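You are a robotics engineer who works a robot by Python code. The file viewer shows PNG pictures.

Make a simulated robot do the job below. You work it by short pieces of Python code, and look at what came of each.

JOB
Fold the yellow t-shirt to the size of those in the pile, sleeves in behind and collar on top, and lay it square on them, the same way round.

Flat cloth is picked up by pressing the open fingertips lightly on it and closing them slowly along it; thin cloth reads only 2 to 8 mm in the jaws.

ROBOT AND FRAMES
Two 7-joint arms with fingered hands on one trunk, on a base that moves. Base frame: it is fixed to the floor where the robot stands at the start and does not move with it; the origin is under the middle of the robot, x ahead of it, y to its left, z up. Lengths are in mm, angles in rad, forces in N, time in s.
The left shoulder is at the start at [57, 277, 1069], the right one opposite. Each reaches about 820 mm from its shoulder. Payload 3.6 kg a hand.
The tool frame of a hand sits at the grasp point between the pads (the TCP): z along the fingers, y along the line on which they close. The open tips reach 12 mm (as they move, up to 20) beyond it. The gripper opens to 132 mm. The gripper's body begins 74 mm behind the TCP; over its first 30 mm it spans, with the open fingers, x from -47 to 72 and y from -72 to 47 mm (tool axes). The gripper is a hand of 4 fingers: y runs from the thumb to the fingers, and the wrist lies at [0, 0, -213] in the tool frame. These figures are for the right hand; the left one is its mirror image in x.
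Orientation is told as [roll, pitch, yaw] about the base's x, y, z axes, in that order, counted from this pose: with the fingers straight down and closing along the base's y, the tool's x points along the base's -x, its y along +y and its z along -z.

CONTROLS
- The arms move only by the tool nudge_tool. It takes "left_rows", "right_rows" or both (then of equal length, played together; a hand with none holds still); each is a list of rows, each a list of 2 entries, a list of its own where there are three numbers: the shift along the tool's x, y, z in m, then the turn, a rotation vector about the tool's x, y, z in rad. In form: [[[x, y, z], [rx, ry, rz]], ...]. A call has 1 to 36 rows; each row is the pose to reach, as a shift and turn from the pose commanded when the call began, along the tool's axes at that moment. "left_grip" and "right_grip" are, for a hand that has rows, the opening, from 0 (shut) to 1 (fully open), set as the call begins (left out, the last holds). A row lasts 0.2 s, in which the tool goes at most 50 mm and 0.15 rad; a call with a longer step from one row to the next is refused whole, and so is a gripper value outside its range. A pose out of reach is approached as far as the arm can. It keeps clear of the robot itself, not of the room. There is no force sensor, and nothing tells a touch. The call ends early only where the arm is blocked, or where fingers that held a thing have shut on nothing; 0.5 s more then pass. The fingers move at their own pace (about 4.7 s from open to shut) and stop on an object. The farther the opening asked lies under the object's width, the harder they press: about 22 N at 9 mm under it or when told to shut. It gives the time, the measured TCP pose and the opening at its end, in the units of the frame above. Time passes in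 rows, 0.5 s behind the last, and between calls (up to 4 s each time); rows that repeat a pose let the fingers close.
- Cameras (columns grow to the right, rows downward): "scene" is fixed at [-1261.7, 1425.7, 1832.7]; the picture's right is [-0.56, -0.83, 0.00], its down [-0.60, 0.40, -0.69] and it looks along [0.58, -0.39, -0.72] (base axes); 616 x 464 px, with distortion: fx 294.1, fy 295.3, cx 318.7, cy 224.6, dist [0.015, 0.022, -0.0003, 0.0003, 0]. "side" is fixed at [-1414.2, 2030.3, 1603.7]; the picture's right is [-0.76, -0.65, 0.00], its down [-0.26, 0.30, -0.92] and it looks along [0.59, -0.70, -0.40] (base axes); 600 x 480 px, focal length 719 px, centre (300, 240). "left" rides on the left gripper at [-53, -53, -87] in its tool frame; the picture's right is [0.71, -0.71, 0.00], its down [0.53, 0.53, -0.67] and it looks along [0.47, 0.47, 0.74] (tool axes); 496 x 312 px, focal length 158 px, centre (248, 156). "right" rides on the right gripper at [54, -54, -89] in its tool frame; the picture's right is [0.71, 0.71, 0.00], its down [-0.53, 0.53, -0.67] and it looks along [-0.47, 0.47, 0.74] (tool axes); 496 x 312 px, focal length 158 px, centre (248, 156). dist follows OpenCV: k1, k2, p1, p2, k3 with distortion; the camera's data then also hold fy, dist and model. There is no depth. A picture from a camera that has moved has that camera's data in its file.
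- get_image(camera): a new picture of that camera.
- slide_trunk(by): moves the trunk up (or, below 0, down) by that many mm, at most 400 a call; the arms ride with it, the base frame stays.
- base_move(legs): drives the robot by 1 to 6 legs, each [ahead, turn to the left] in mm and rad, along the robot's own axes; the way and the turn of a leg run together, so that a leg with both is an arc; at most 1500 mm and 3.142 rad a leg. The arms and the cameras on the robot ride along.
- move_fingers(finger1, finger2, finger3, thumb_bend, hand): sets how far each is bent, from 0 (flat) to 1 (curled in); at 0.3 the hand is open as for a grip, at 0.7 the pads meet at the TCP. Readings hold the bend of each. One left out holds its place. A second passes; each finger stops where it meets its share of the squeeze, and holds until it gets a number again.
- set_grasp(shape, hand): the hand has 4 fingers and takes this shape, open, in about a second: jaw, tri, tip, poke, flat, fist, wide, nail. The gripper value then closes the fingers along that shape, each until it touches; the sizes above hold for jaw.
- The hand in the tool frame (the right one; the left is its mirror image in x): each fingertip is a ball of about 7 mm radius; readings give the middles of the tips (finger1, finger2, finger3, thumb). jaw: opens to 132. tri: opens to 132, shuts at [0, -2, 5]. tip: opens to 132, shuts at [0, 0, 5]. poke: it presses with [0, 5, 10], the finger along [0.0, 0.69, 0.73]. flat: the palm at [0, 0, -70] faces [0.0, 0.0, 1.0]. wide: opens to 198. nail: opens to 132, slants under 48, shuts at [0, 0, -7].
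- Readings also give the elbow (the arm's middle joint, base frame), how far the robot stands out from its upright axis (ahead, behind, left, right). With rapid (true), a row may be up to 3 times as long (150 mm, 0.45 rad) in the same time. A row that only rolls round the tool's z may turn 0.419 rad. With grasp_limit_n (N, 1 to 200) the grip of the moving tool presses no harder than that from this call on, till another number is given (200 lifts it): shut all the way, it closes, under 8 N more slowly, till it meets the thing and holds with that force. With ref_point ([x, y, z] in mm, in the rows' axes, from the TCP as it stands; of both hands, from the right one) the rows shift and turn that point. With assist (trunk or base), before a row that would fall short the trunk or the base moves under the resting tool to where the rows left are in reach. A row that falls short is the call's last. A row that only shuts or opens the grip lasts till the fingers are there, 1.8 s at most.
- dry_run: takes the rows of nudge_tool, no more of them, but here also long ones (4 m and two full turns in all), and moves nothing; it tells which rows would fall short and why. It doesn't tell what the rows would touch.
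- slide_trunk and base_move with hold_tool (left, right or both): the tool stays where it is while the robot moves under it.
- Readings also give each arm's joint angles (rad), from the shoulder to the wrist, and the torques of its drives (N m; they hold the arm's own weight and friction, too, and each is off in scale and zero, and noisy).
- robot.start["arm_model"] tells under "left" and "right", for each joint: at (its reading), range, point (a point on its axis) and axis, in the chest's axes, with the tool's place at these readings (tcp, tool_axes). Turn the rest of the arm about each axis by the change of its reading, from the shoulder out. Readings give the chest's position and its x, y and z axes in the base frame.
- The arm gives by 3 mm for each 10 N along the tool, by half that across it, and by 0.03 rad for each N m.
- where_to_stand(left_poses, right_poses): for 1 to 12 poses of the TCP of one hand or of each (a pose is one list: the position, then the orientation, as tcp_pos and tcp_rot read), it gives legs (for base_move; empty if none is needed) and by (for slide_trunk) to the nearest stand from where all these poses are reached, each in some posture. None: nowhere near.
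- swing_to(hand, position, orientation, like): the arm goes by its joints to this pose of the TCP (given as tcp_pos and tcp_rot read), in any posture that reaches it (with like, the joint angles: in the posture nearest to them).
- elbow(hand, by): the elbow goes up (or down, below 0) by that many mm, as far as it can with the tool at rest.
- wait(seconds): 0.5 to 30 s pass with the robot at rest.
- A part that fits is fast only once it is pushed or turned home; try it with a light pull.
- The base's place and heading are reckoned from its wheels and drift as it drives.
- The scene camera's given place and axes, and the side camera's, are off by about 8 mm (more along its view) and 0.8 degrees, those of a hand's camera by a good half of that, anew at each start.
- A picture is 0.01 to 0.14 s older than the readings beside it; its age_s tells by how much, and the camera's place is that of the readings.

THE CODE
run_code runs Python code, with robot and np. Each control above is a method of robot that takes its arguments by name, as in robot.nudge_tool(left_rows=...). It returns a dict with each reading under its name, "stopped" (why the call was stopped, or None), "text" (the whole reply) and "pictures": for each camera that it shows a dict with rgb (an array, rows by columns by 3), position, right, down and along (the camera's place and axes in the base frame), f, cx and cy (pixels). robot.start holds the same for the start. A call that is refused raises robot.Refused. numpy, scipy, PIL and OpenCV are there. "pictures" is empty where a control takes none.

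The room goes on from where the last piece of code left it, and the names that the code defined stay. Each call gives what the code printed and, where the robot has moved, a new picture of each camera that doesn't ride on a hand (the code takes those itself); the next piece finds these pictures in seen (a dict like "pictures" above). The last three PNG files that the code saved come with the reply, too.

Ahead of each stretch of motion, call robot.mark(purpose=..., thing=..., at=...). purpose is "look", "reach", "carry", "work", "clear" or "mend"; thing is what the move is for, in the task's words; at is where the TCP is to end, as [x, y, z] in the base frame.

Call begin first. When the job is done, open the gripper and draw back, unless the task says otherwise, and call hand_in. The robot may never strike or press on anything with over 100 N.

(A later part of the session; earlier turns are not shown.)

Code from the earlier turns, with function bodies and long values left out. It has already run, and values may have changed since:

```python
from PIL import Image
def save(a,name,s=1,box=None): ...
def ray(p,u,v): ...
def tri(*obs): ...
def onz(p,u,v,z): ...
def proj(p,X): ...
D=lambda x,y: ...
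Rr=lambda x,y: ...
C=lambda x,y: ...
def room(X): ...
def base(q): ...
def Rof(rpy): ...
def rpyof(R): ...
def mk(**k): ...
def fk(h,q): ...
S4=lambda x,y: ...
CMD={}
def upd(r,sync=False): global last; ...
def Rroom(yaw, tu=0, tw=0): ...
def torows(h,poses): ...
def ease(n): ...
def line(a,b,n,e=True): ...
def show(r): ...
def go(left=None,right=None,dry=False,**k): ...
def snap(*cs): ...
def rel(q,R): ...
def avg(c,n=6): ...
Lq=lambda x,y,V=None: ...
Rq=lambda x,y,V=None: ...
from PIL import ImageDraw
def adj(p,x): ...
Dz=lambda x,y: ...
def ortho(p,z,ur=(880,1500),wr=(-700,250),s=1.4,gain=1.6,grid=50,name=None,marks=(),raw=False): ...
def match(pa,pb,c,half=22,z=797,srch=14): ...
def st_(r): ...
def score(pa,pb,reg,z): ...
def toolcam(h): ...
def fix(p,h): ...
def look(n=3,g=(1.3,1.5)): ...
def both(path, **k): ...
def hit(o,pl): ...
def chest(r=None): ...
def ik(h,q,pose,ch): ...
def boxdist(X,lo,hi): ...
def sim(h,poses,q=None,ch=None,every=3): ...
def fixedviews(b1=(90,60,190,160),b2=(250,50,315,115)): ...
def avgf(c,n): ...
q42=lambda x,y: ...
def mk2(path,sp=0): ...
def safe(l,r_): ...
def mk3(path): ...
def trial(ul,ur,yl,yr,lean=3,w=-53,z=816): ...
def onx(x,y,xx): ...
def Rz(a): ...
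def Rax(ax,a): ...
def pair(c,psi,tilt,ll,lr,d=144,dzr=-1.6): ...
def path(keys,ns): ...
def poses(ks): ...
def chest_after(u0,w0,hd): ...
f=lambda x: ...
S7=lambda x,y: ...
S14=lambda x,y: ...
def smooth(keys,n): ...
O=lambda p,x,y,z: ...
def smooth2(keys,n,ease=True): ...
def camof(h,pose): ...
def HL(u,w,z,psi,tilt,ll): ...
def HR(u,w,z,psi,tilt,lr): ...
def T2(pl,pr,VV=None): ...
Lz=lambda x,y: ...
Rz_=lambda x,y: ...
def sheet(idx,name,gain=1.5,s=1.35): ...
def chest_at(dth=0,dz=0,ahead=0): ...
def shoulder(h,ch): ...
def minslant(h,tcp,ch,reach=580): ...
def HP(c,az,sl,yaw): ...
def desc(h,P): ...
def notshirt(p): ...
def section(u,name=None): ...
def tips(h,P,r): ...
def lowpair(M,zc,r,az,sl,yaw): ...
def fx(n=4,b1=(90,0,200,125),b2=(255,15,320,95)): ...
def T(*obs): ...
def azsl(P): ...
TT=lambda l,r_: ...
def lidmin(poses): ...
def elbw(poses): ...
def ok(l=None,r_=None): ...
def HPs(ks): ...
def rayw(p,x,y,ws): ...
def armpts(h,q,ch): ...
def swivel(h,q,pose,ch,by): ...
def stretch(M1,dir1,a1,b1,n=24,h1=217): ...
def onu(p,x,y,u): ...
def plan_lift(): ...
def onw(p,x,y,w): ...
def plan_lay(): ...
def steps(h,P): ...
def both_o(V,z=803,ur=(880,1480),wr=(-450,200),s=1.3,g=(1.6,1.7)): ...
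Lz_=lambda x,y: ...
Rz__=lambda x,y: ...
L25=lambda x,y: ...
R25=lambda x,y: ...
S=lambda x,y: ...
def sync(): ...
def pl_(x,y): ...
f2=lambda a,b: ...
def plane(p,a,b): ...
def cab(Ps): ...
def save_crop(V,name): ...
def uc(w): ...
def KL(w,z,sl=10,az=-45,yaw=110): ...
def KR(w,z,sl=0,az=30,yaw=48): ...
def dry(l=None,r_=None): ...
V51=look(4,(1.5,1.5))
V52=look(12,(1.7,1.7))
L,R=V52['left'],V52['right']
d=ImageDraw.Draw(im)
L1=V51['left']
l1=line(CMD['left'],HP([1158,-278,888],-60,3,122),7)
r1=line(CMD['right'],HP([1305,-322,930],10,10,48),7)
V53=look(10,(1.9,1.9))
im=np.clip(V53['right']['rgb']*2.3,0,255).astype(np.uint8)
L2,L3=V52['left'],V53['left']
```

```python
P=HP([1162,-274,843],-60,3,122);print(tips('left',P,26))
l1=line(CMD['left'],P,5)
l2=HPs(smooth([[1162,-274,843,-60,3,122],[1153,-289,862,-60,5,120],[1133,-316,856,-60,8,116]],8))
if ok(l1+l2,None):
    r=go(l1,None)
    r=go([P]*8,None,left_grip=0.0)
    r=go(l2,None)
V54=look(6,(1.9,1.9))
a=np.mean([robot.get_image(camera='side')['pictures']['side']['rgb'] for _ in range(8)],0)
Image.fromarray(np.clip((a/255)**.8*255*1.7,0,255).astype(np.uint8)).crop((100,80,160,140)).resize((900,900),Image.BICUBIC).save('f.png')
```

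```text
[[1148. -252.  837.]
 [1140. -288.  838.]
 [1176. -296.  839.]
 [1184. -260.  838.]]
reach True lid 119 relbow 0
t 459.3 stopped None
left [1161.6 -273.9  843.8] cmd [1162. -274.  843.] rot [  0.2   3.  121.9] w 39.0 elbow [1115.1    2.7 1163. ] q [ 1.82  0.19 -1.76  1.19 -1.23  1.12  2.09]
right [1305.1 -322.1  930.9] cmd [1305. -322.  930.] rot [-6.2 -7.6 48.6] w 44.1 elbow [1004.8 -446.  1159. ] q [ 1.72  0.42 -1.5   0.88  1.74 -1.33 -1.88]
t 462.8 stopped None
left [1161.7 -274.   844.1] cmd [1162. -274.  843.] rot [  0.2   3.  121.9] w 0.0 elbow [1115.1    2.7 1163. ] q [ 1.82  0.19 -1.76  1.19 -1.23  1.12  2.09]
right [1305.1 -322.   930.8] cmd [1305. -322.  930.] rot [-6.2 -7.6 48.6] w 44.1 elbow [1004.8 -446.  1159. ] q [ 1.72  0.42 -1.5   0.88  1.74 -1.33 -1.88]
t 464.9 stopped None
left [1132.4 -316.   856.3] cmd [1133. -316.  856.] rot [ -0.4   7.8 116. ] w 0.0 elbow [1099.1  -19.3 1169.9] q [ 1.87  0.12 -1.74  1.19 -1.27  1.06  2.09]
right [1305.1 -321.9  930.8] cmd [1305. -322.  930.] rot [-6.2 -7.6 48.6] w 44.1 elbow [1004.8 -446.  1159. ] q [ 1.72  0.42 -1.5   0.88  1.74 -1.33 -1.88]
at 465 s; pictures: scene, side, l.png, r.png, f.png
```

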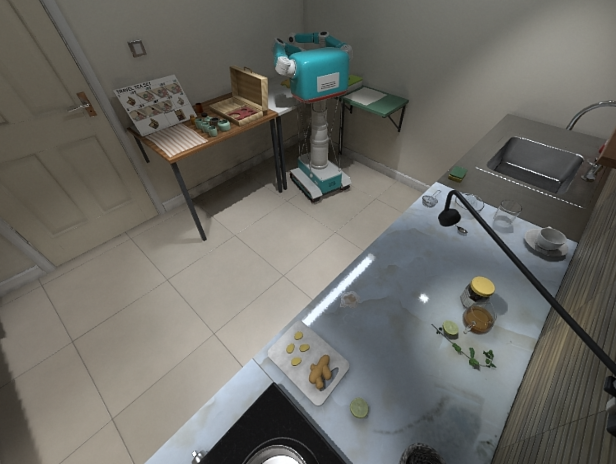

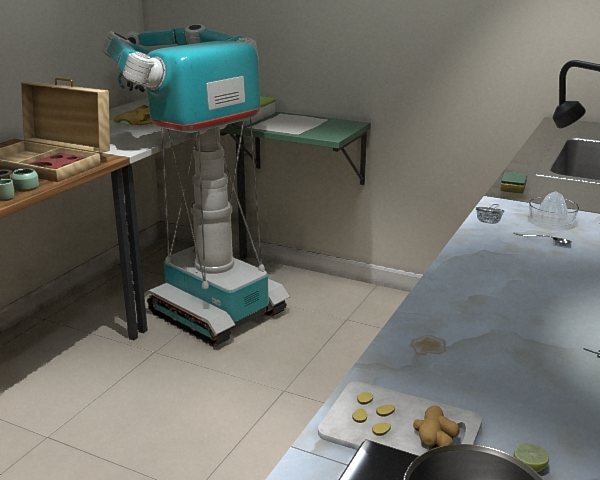

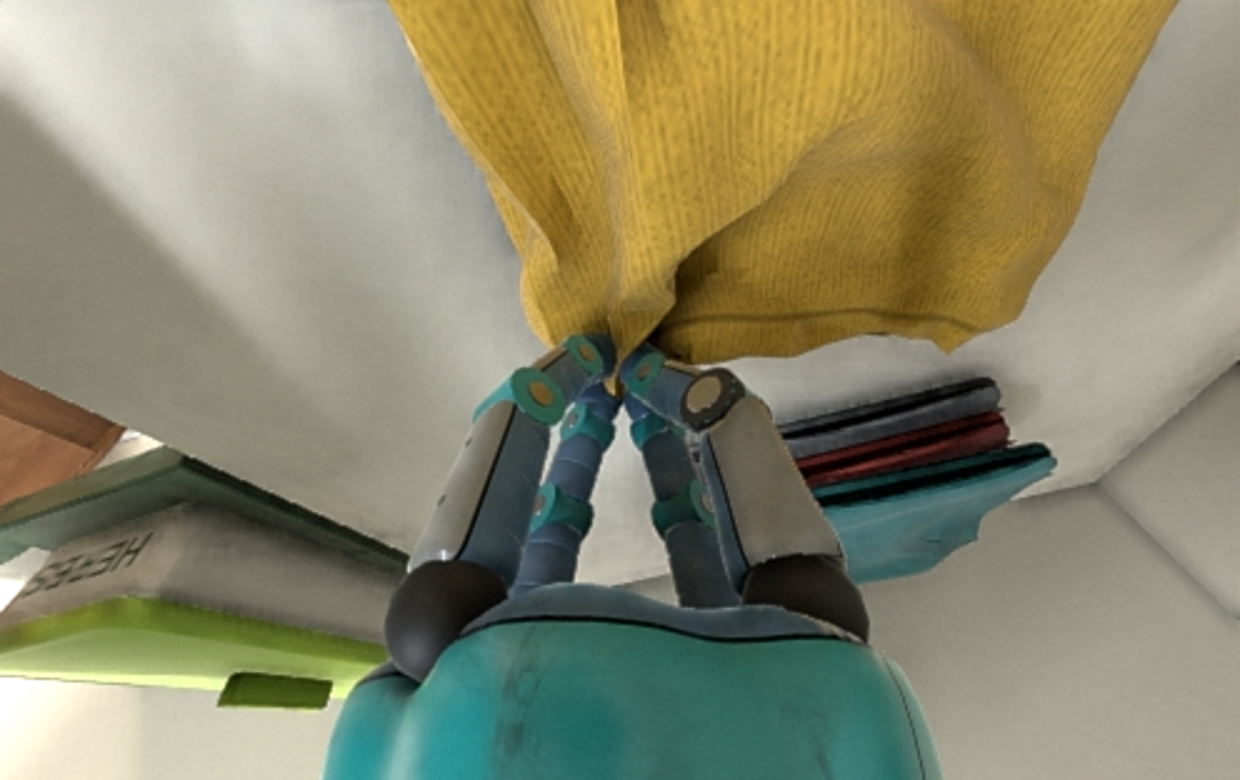

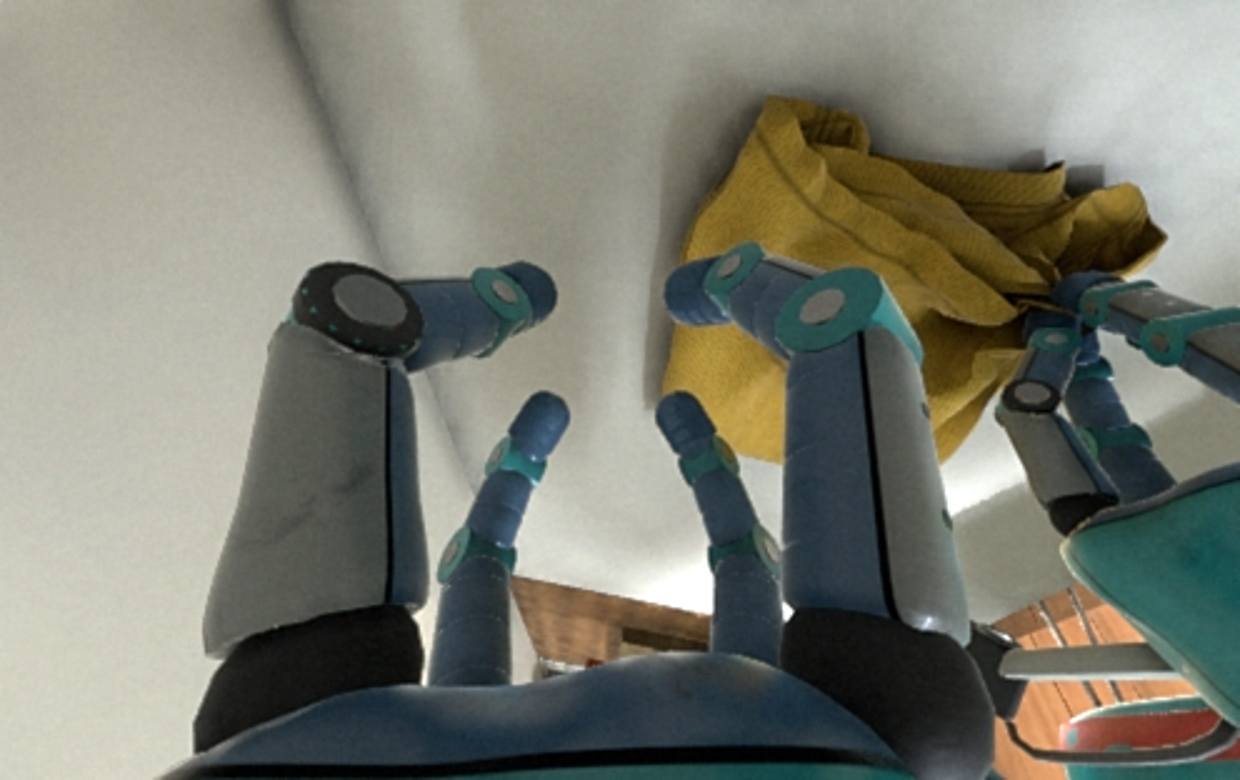

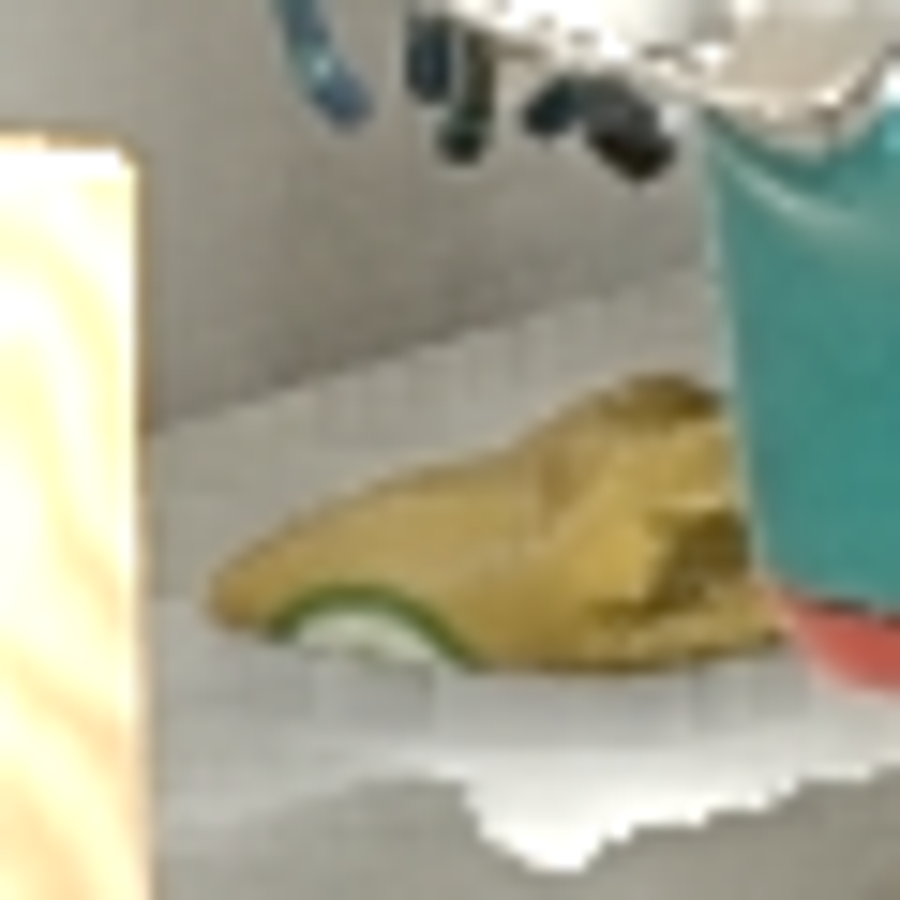

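```python
V54=look(10,(1.9,1.9))
both_o(V54,825,(1050,1350),(-420,-70),2.3,(1.7,2.2))
im=np.clip(V54['right']['rgb']*2.4,0,255).astype(np.uint8)
Image.fromarray(im).crop((255,25,485,200)).resize((230*6,175*6),Image.BICUBIC).save('r.png')
L,R=V54['left'],V54['right']
print('far hem corner',T((L,1018/2.5,320/2.5),(R,768/2.5,97/2.5)),T((L,950/2.5,352/2.5),(R,768/2.5,97/2.5)))
```

```text
far hem corner (array([1274., -370.,  834.]), [3.0, 3.0]) (array([1264., -376.,  830.]), [8.2, 8.2])
at 465 s; pictures: l.png, o.png, r.png
```

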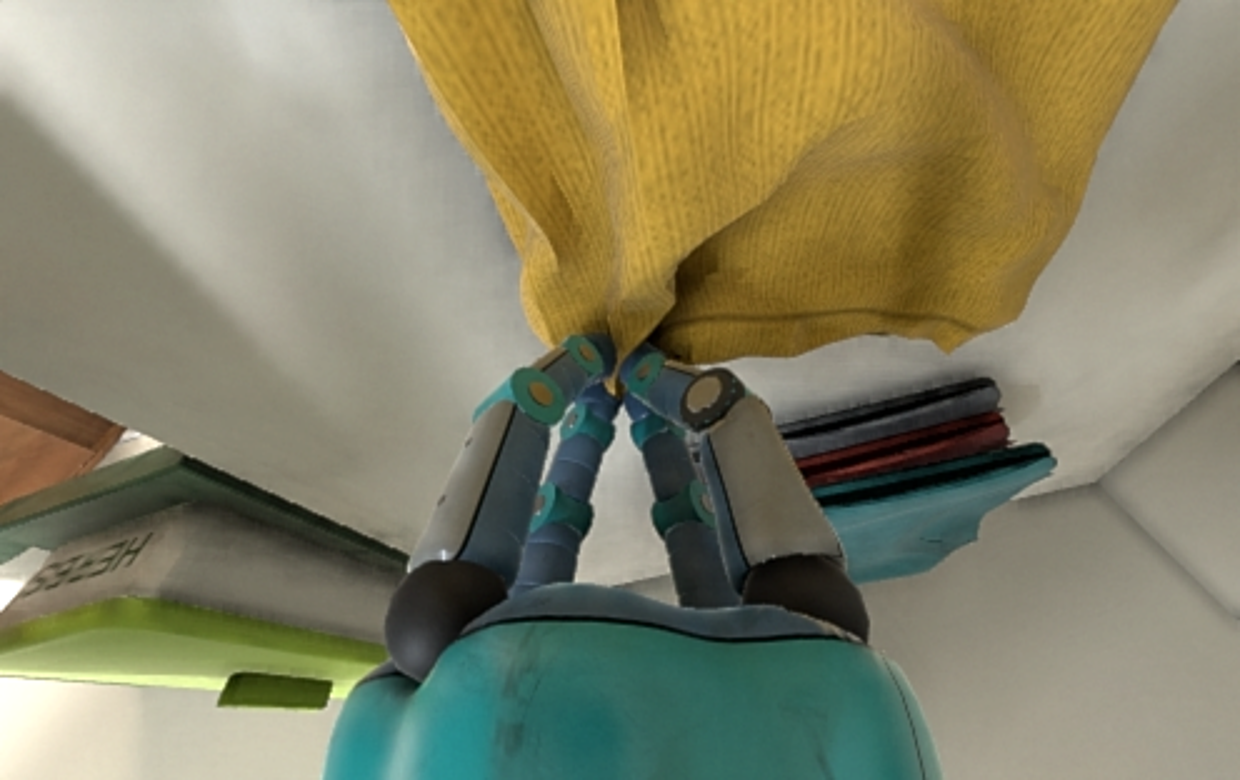

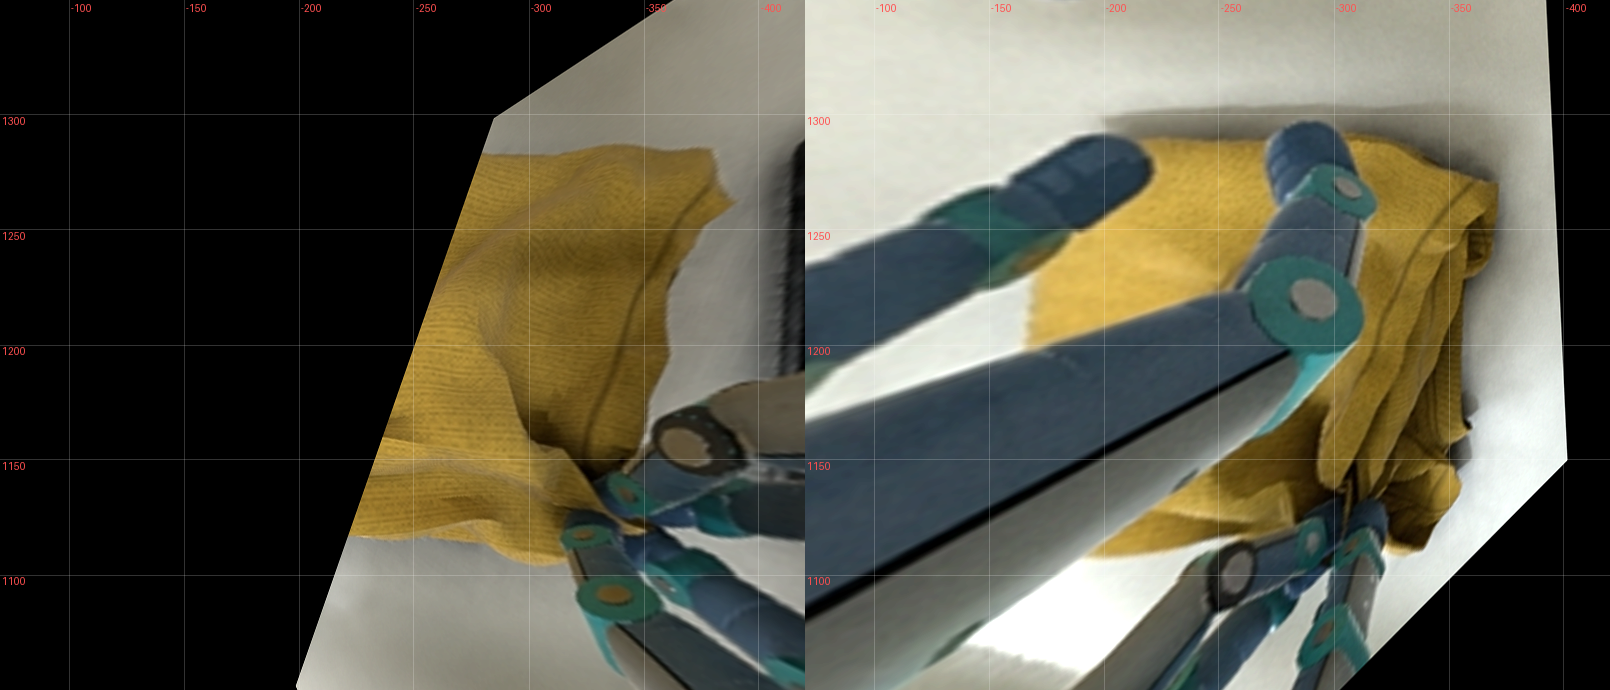

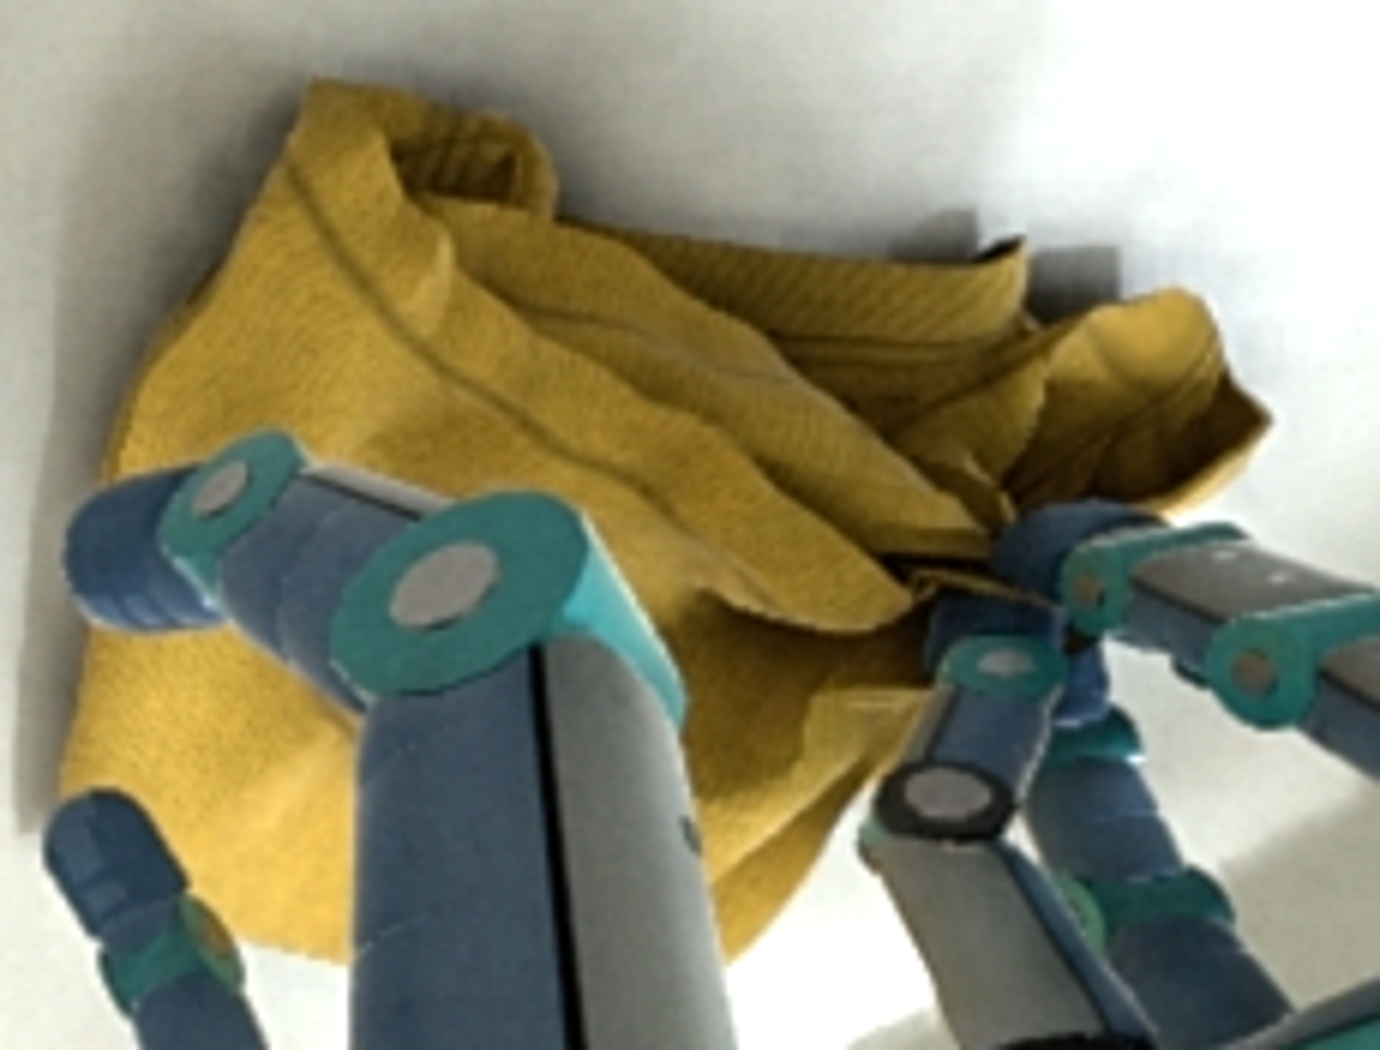

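```python
r1=HPs(smooth([[1305,-322,930,10,10,48],[1280,-345,895,10,6,75],[1266,-355,866,10,3,90]],9))
sim('right',r1+line(r1[-1],HP([1266,-355,833],10,2,90),3),every=4)
print(steps('right',r1))
robot.mark(purpose='mend',thing='far hem corner of the yellow t-shirt',at=HP([1266,-355,833],0,0,90)[0].tolist())
if ok(None,r1):
    r=go(None,r1,right_grip=0.3)
V55=look(8,(1.7,1.9))
R=V55['right']
print(tips('right',HP([1266,-355,833],10,2,90),27))
ortho(R,830,(1180,1330),(-420,-280),6,2.0,10,'o.png')
```

```text
right 3 q [ 1.66  0.48 -1.5   0.97  1.73 -1.33 -2.26] minmargin 0.68 j6 err 0.000 elbow [1000. -470. 1145.] wrist [1259. -346. 1112.] lid 588
right 7 q [ 1.6   0.49 -1.52  1.    1.72 -1.34 -2.58] minmargin 0.42 j7 err 0.000 elbow [ 997. -479. 1128.] wrist [1255. -356. 1080.] lid 600
right 11 q [ 1.55  0.44 -1.53  0.94  1.7  -1.31 -2.62] minmargin 0.38 j7 err 0.000 elbow [1000. -470. 1107.] wrist [1259. -356. 1046.] lid 600
(np.float64(14.9), np.float64(0.144))
reach True lid 999 relbow -479
t 467.2 stopped None
left [1132.7 -315.8  856.3] cmd [1133. -316.  856.] rot [ -0.4   7.8 116.1] w 0.0 elbow [1099.2  -19.2 1168.8] q [ 1.87  0.12 -1.74  1.2  -1.27  1.06  2.09]
right [1266.5 -354.8  866.5] cmd [1266. -355.  866.] rot [-3.1 -0.5 90.1] w 38.6 elbow [ 996.3 -480.2 1129. ] q [ 1.6   0.49 -1.52  1.01  1.72 -1.34 -2.59]
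[[1266. -382.  828.]
 [1239. -355.  827.]
 [1266. -328.  828.]
 [1293. -355.  829.]]
at 467 s; pictures: scene, side, l.png, r.png, o.png
```

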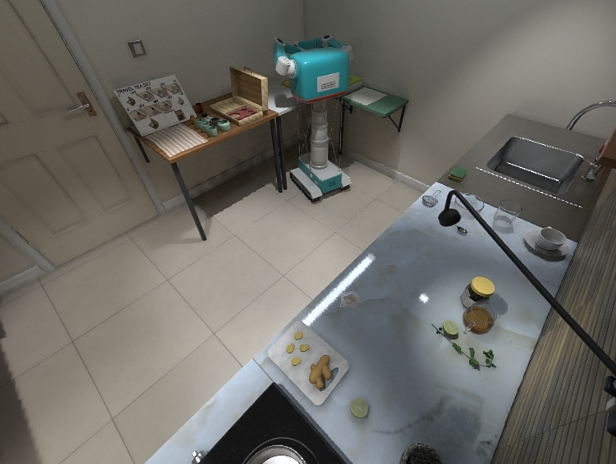

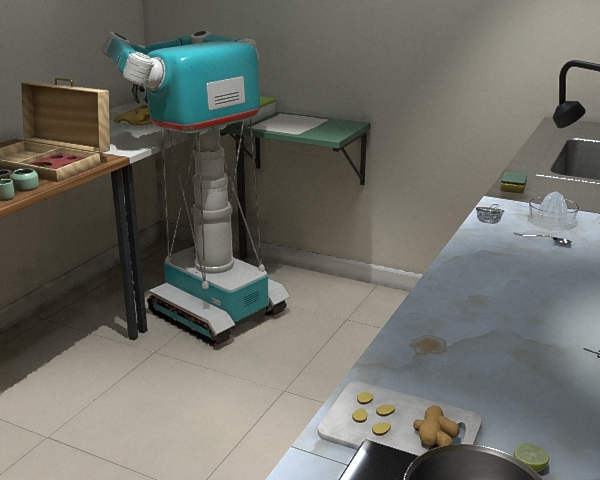

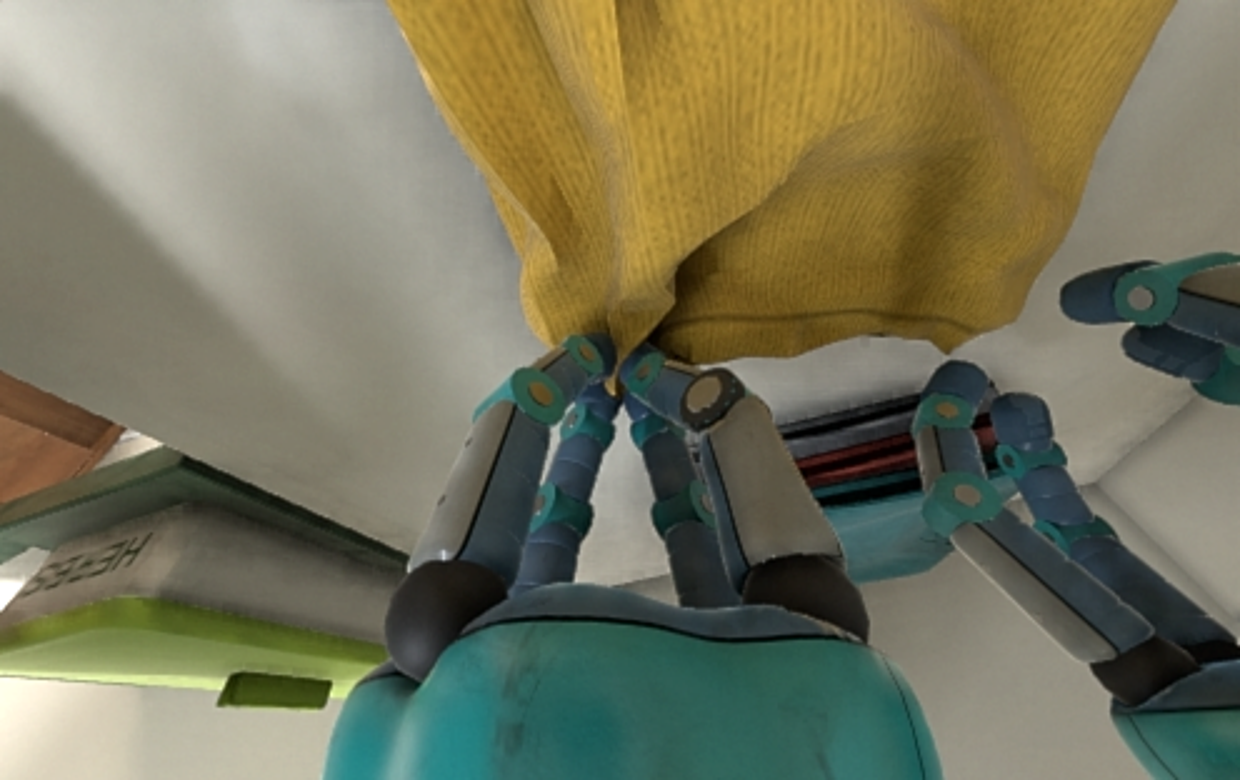

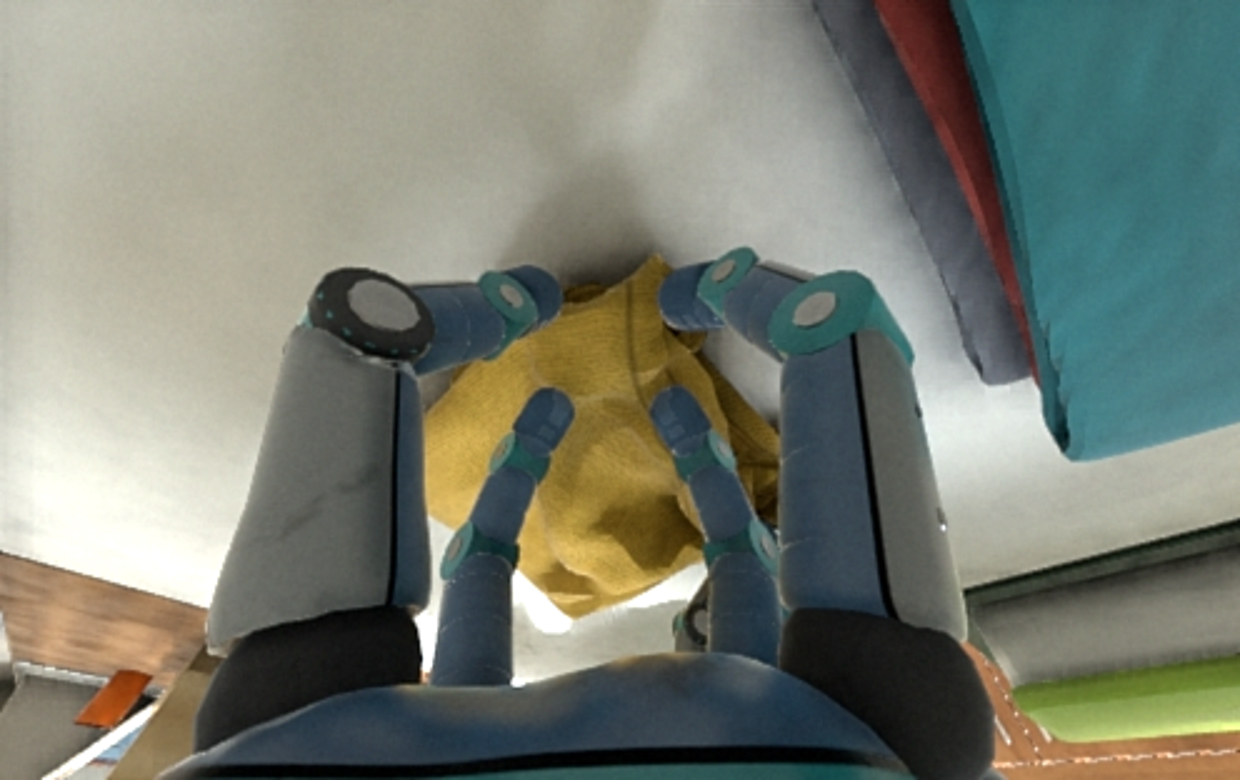

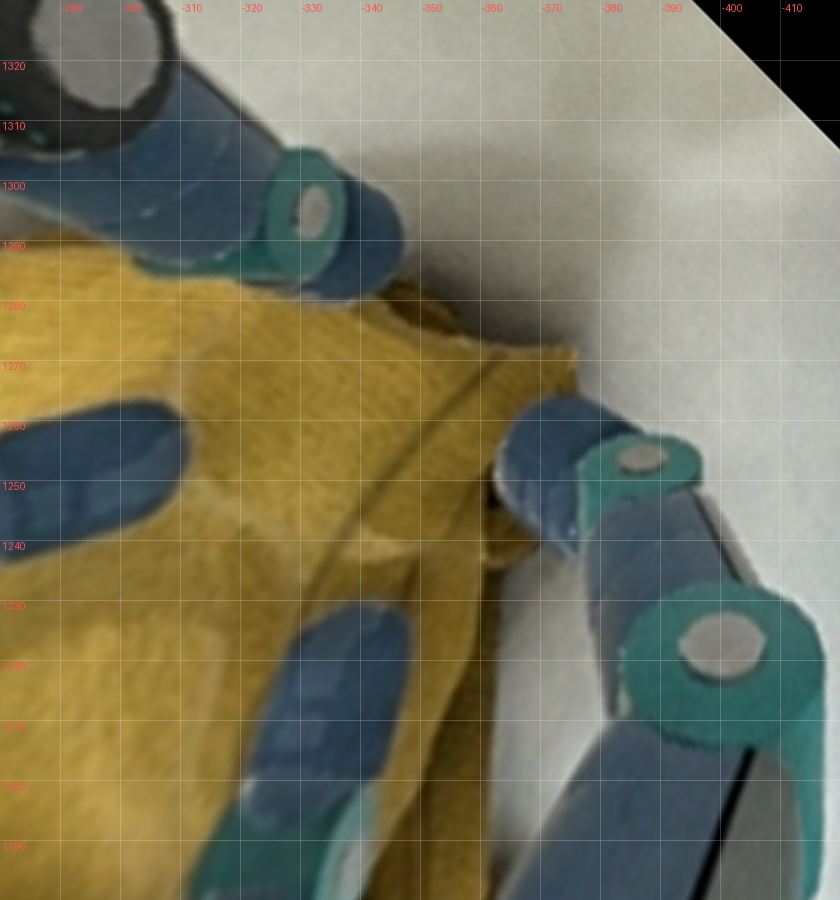

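```python
c,e=T((V54['right'],768/2.5,97/2.5),(V55['right'],657/2.5,255/2.5));print(c,e)
zt=min(833,c[2]+3)
P=HP([1265,-357,zt],10,2,90)
r1=line(CMD['right'],P,4)
if ok(None,r1):
    r=go(None,r1)
    r=go(None,[P]*8,right_grip=0.0)
V56=look(3,(1.7,1.9))
```

```text
[1268. -371.  817.] [1.5, 1.5]
reach True lid 999 relbow -478
t 468.4 stopped None
left [1132.7 -315.7  856.1] cmd [1133. -316.  856.] rot [ -0.4   7.8 116.1] w 0.0 elbow [1099.3  -19.2 1170. ] q [ 1.87  0.11 -1.74  1.19 -1.28  1.06  2.09]
right [1265.  -357.2  821.3] cmd [1265. -357.  820.] rot [-1.8 -0.2 90. ] w 38.6 elbow [ 998.6 -470.2 1105.1] q [ 1.54  0.44 -1.56  0.93  1.71 -1.28 -2.62]
t 472.1 stopped None
left [1132.6 -315.8  856.3] cmd [1133. -316.  856.] rot [ -0.4   7.8 116.1] w 0.0 elbow [1099.3  -19.2 1170. ] q [ 1.87  0.11 -1.74  1.19 -1.28  1.06  2.09]
right [1264.8 -357.2  821.4] cmd [1265. -357.  820.] rot [-1.9 -0.2 90.1] w 0.0 elbow [ 998.6 -470.2 1105.1] q [ 1.54  0.44 -1.56  0.94  1.71 -1.28 -2.62]
at 472 s; pictures: scene, side, l.png, r.png
```

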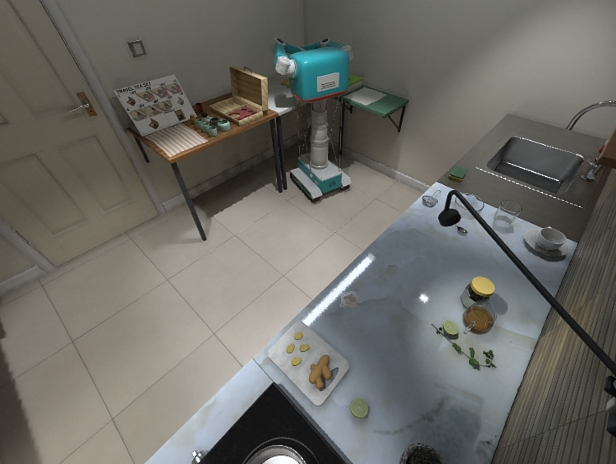

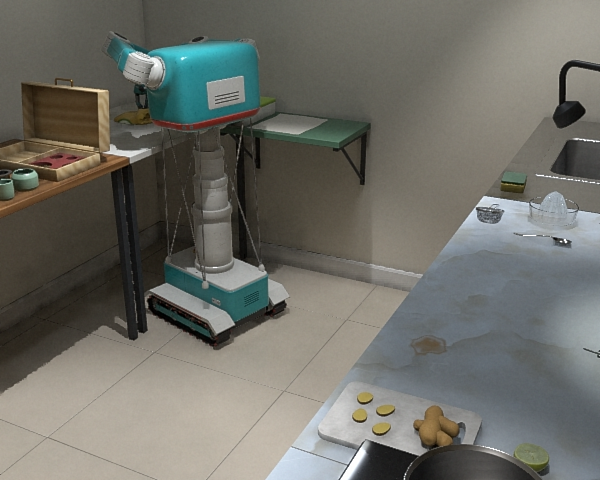

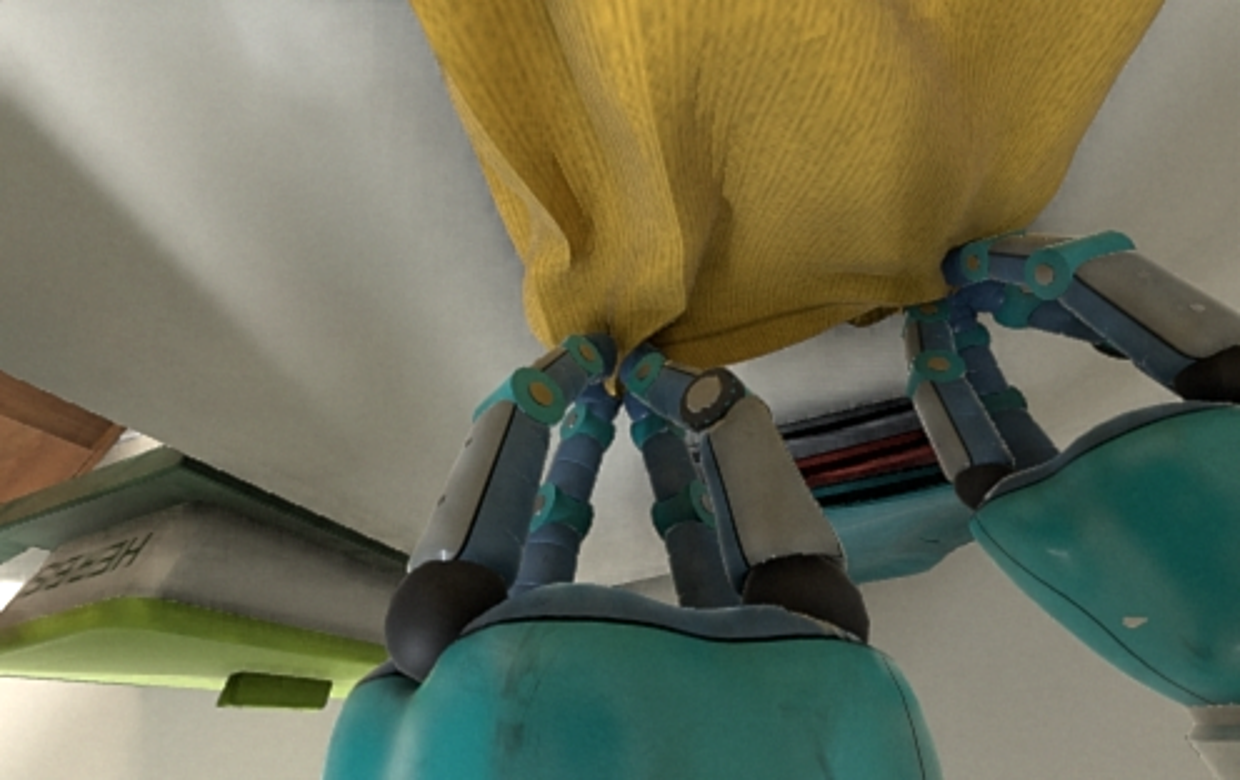

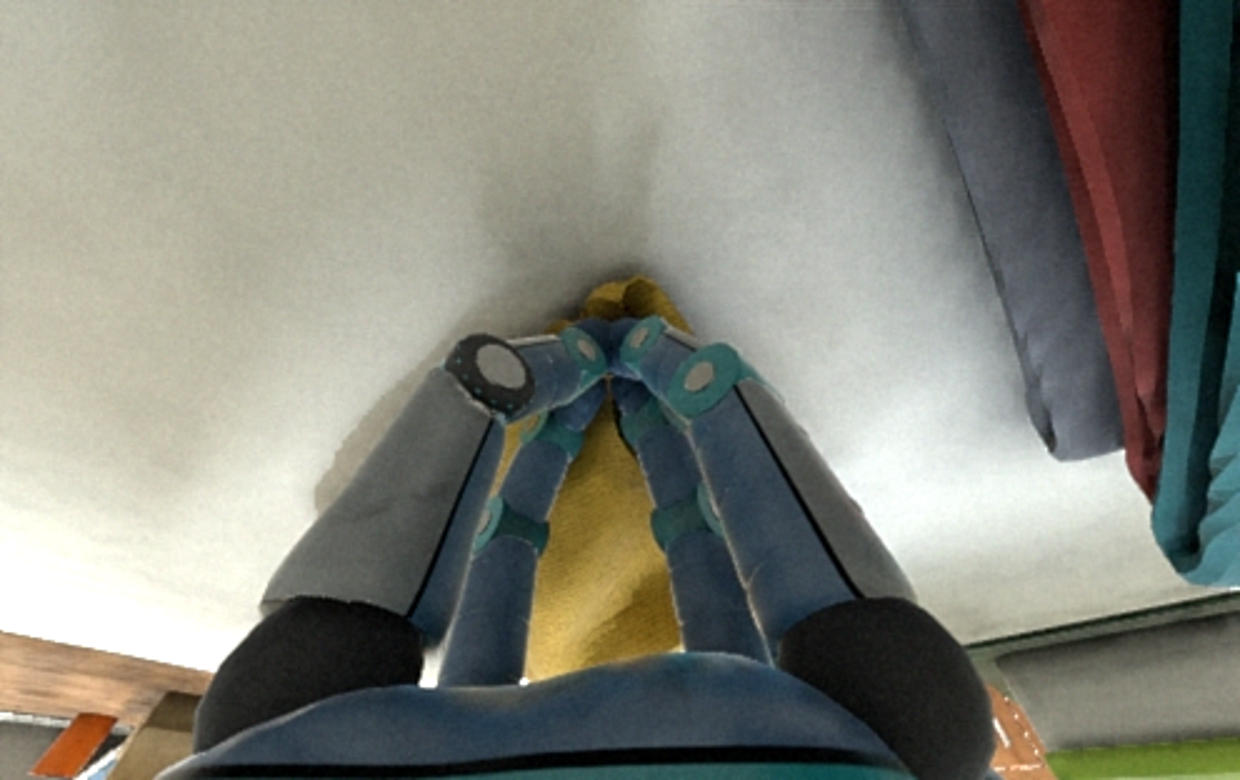

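```python
r1=line(CMD['right'],HP([1265,-335,858],10,3,90),5)
if ok(None,r1):
    r=go(None,r1)
V57=look(4,(1.7,1.9))
```

```text
reach True lid 999 relbow -469
t 473.6 stopped None
left [1132.7 -315.8  856.3] cmd [1133. -316.  856.] rot [ -0.4   7.8 116.1] w 0.0 elbow [1099.3  -19.2 1170. ] q [ 1.87  0.11 -1.74  1.19 -1.28  1.06  2.09]
right [1265.2 -335.4  858.9] cmd [1265. -335.  858.] rot [-2.9 -0.5 90. ] w 0.0 elbow [1000.4 -467.6 1126. ] q [ 1.6   0.45 -1.53  1.    1.71 -1.32 -2.56]
at 474 s; pictures: scene, side, l.png, r.png
```

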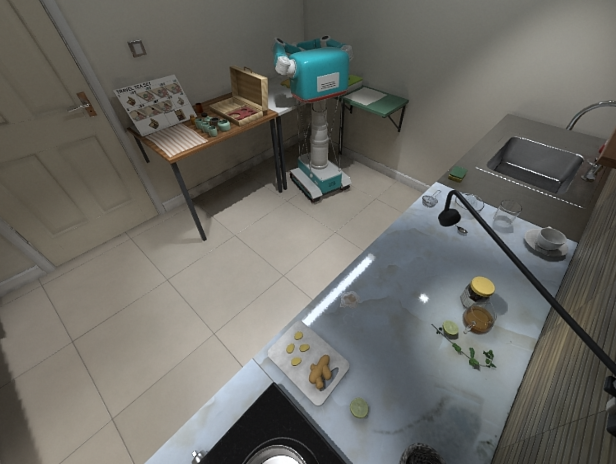

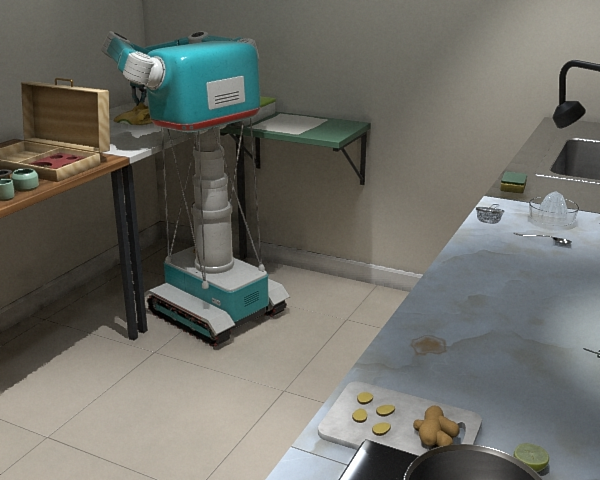

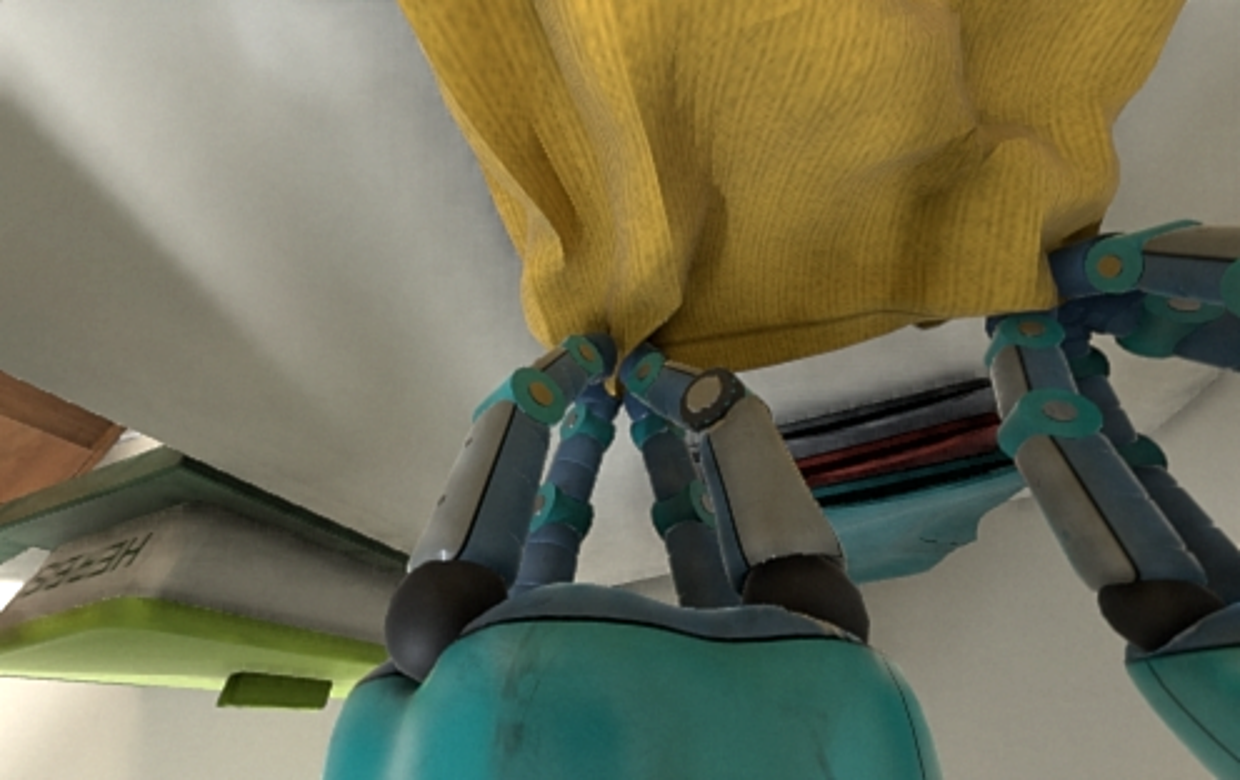

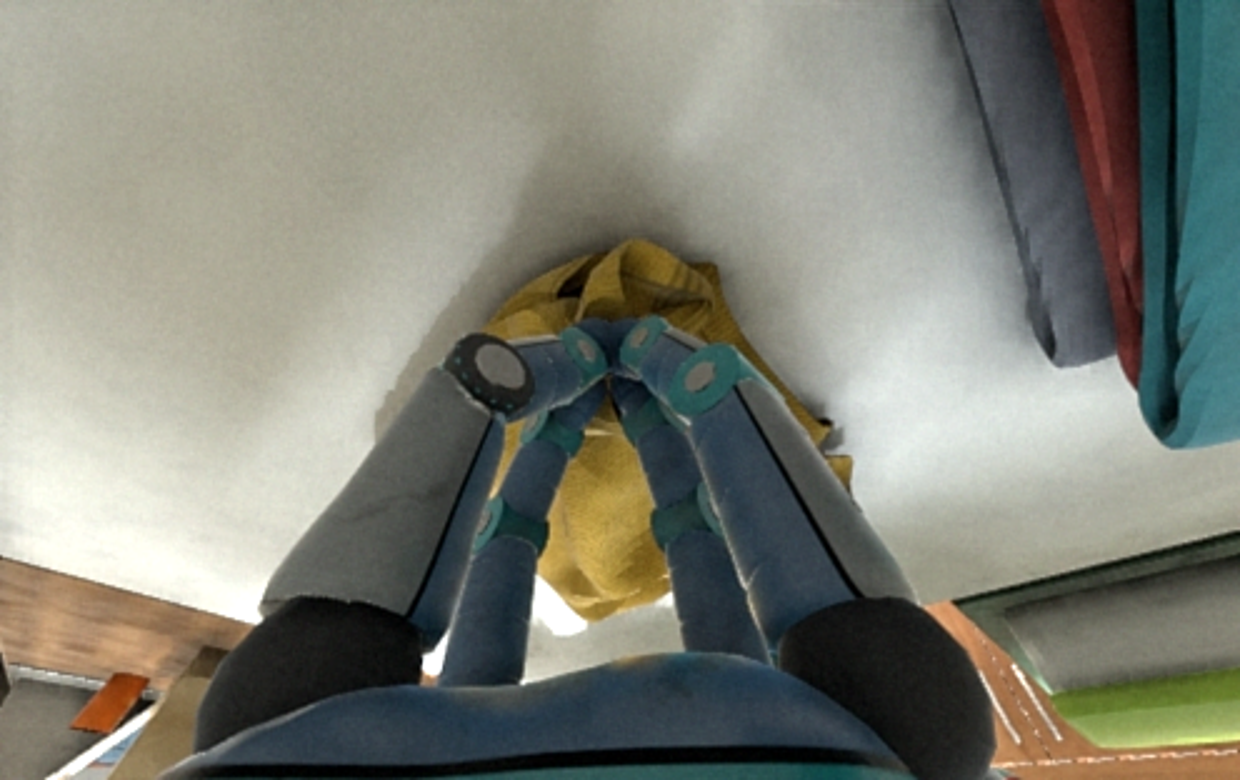

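```python
kl1=[[1133,-316,856,-60,8,116],[1129,-258,908,-50,8,114],[1125,-192,950,-40,8,112],[1121,-126,962,-30,8,110]]
kr1=[[1265,-335,858,10,3,90],[1264,-262,908,15,7,90],[1261,-188,950,22,11,90],[1257,-120,962,28,15,90]]
kl2=[kl1[-1],[1124,-200,910,-40,8,110],[1127,-260,858,-50,7,110],[1129,-286,842,-55,6,110]]
kr2=[kr1[-1],[1262,-196,910,22,10,90],[1266,-258,858,15,6,90],[1269,-286,842,10,4,90]]
l1=HPs(smooth(kl1,13)+smooth(kl2,12));r1=HPs(smooth(kr1,13)+smooth(kr2,12))
print(steps('left',l1),steps('right',r1));sim('right',r1,every=13)
robot.mark(purpose='mend',thing='cross fold of the yellow t-shirt',at=r1[-1][0].tolist())
if ok(l1,r1):
    r=go(l1[:13],r1[:13])
V58=look(3,(1.5,1.6))
fx()
```

```text
(np.float64(32.5), np.float64(0.015)) (np.float64(33.1), np.float64(0.03))
right 12 q [ 1.85  0.16 -1.43  0.99  1.71 -1.27 -2.2 ] minmargin 0.56 j2 err 0.000 elbow [1011. -358. 1178.] wrist [1208. -146. 1168.] lid 374
right 24 q [ 1.6   0.32 -1.54  0.93  1.69 -1.29 -2.5 ] minmargin 0.50 j7 err 0.000 elbow [1010. -432. 1113.] wrist [1254. -288. 1054.] lid 532
reach True lid 119 relbow -466
t 476.8 stopped None
left [1120.8 -126.1  962.6] cmd [1121. -126.  962.] rot [ -5.1   5.9 109.9] w 0.0 elbow [1115.9  154.9 1286.9] q [ 2.09  0.76 -1.75  2.01 -1.29  1.09  2.17]
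right [1256.3 -119.9  962.8] cmd [1257. -120.  962.] rot [-13.2  -6.8  90.6] w 0.0 elbow [1010.5 -356.8 1181. ] q [ 1.86  0.17 -1.44  1.    1.72 -1.28 -2.2 ]
at 477 s; pictures: scene, side, l.png, r.png, f.png
```

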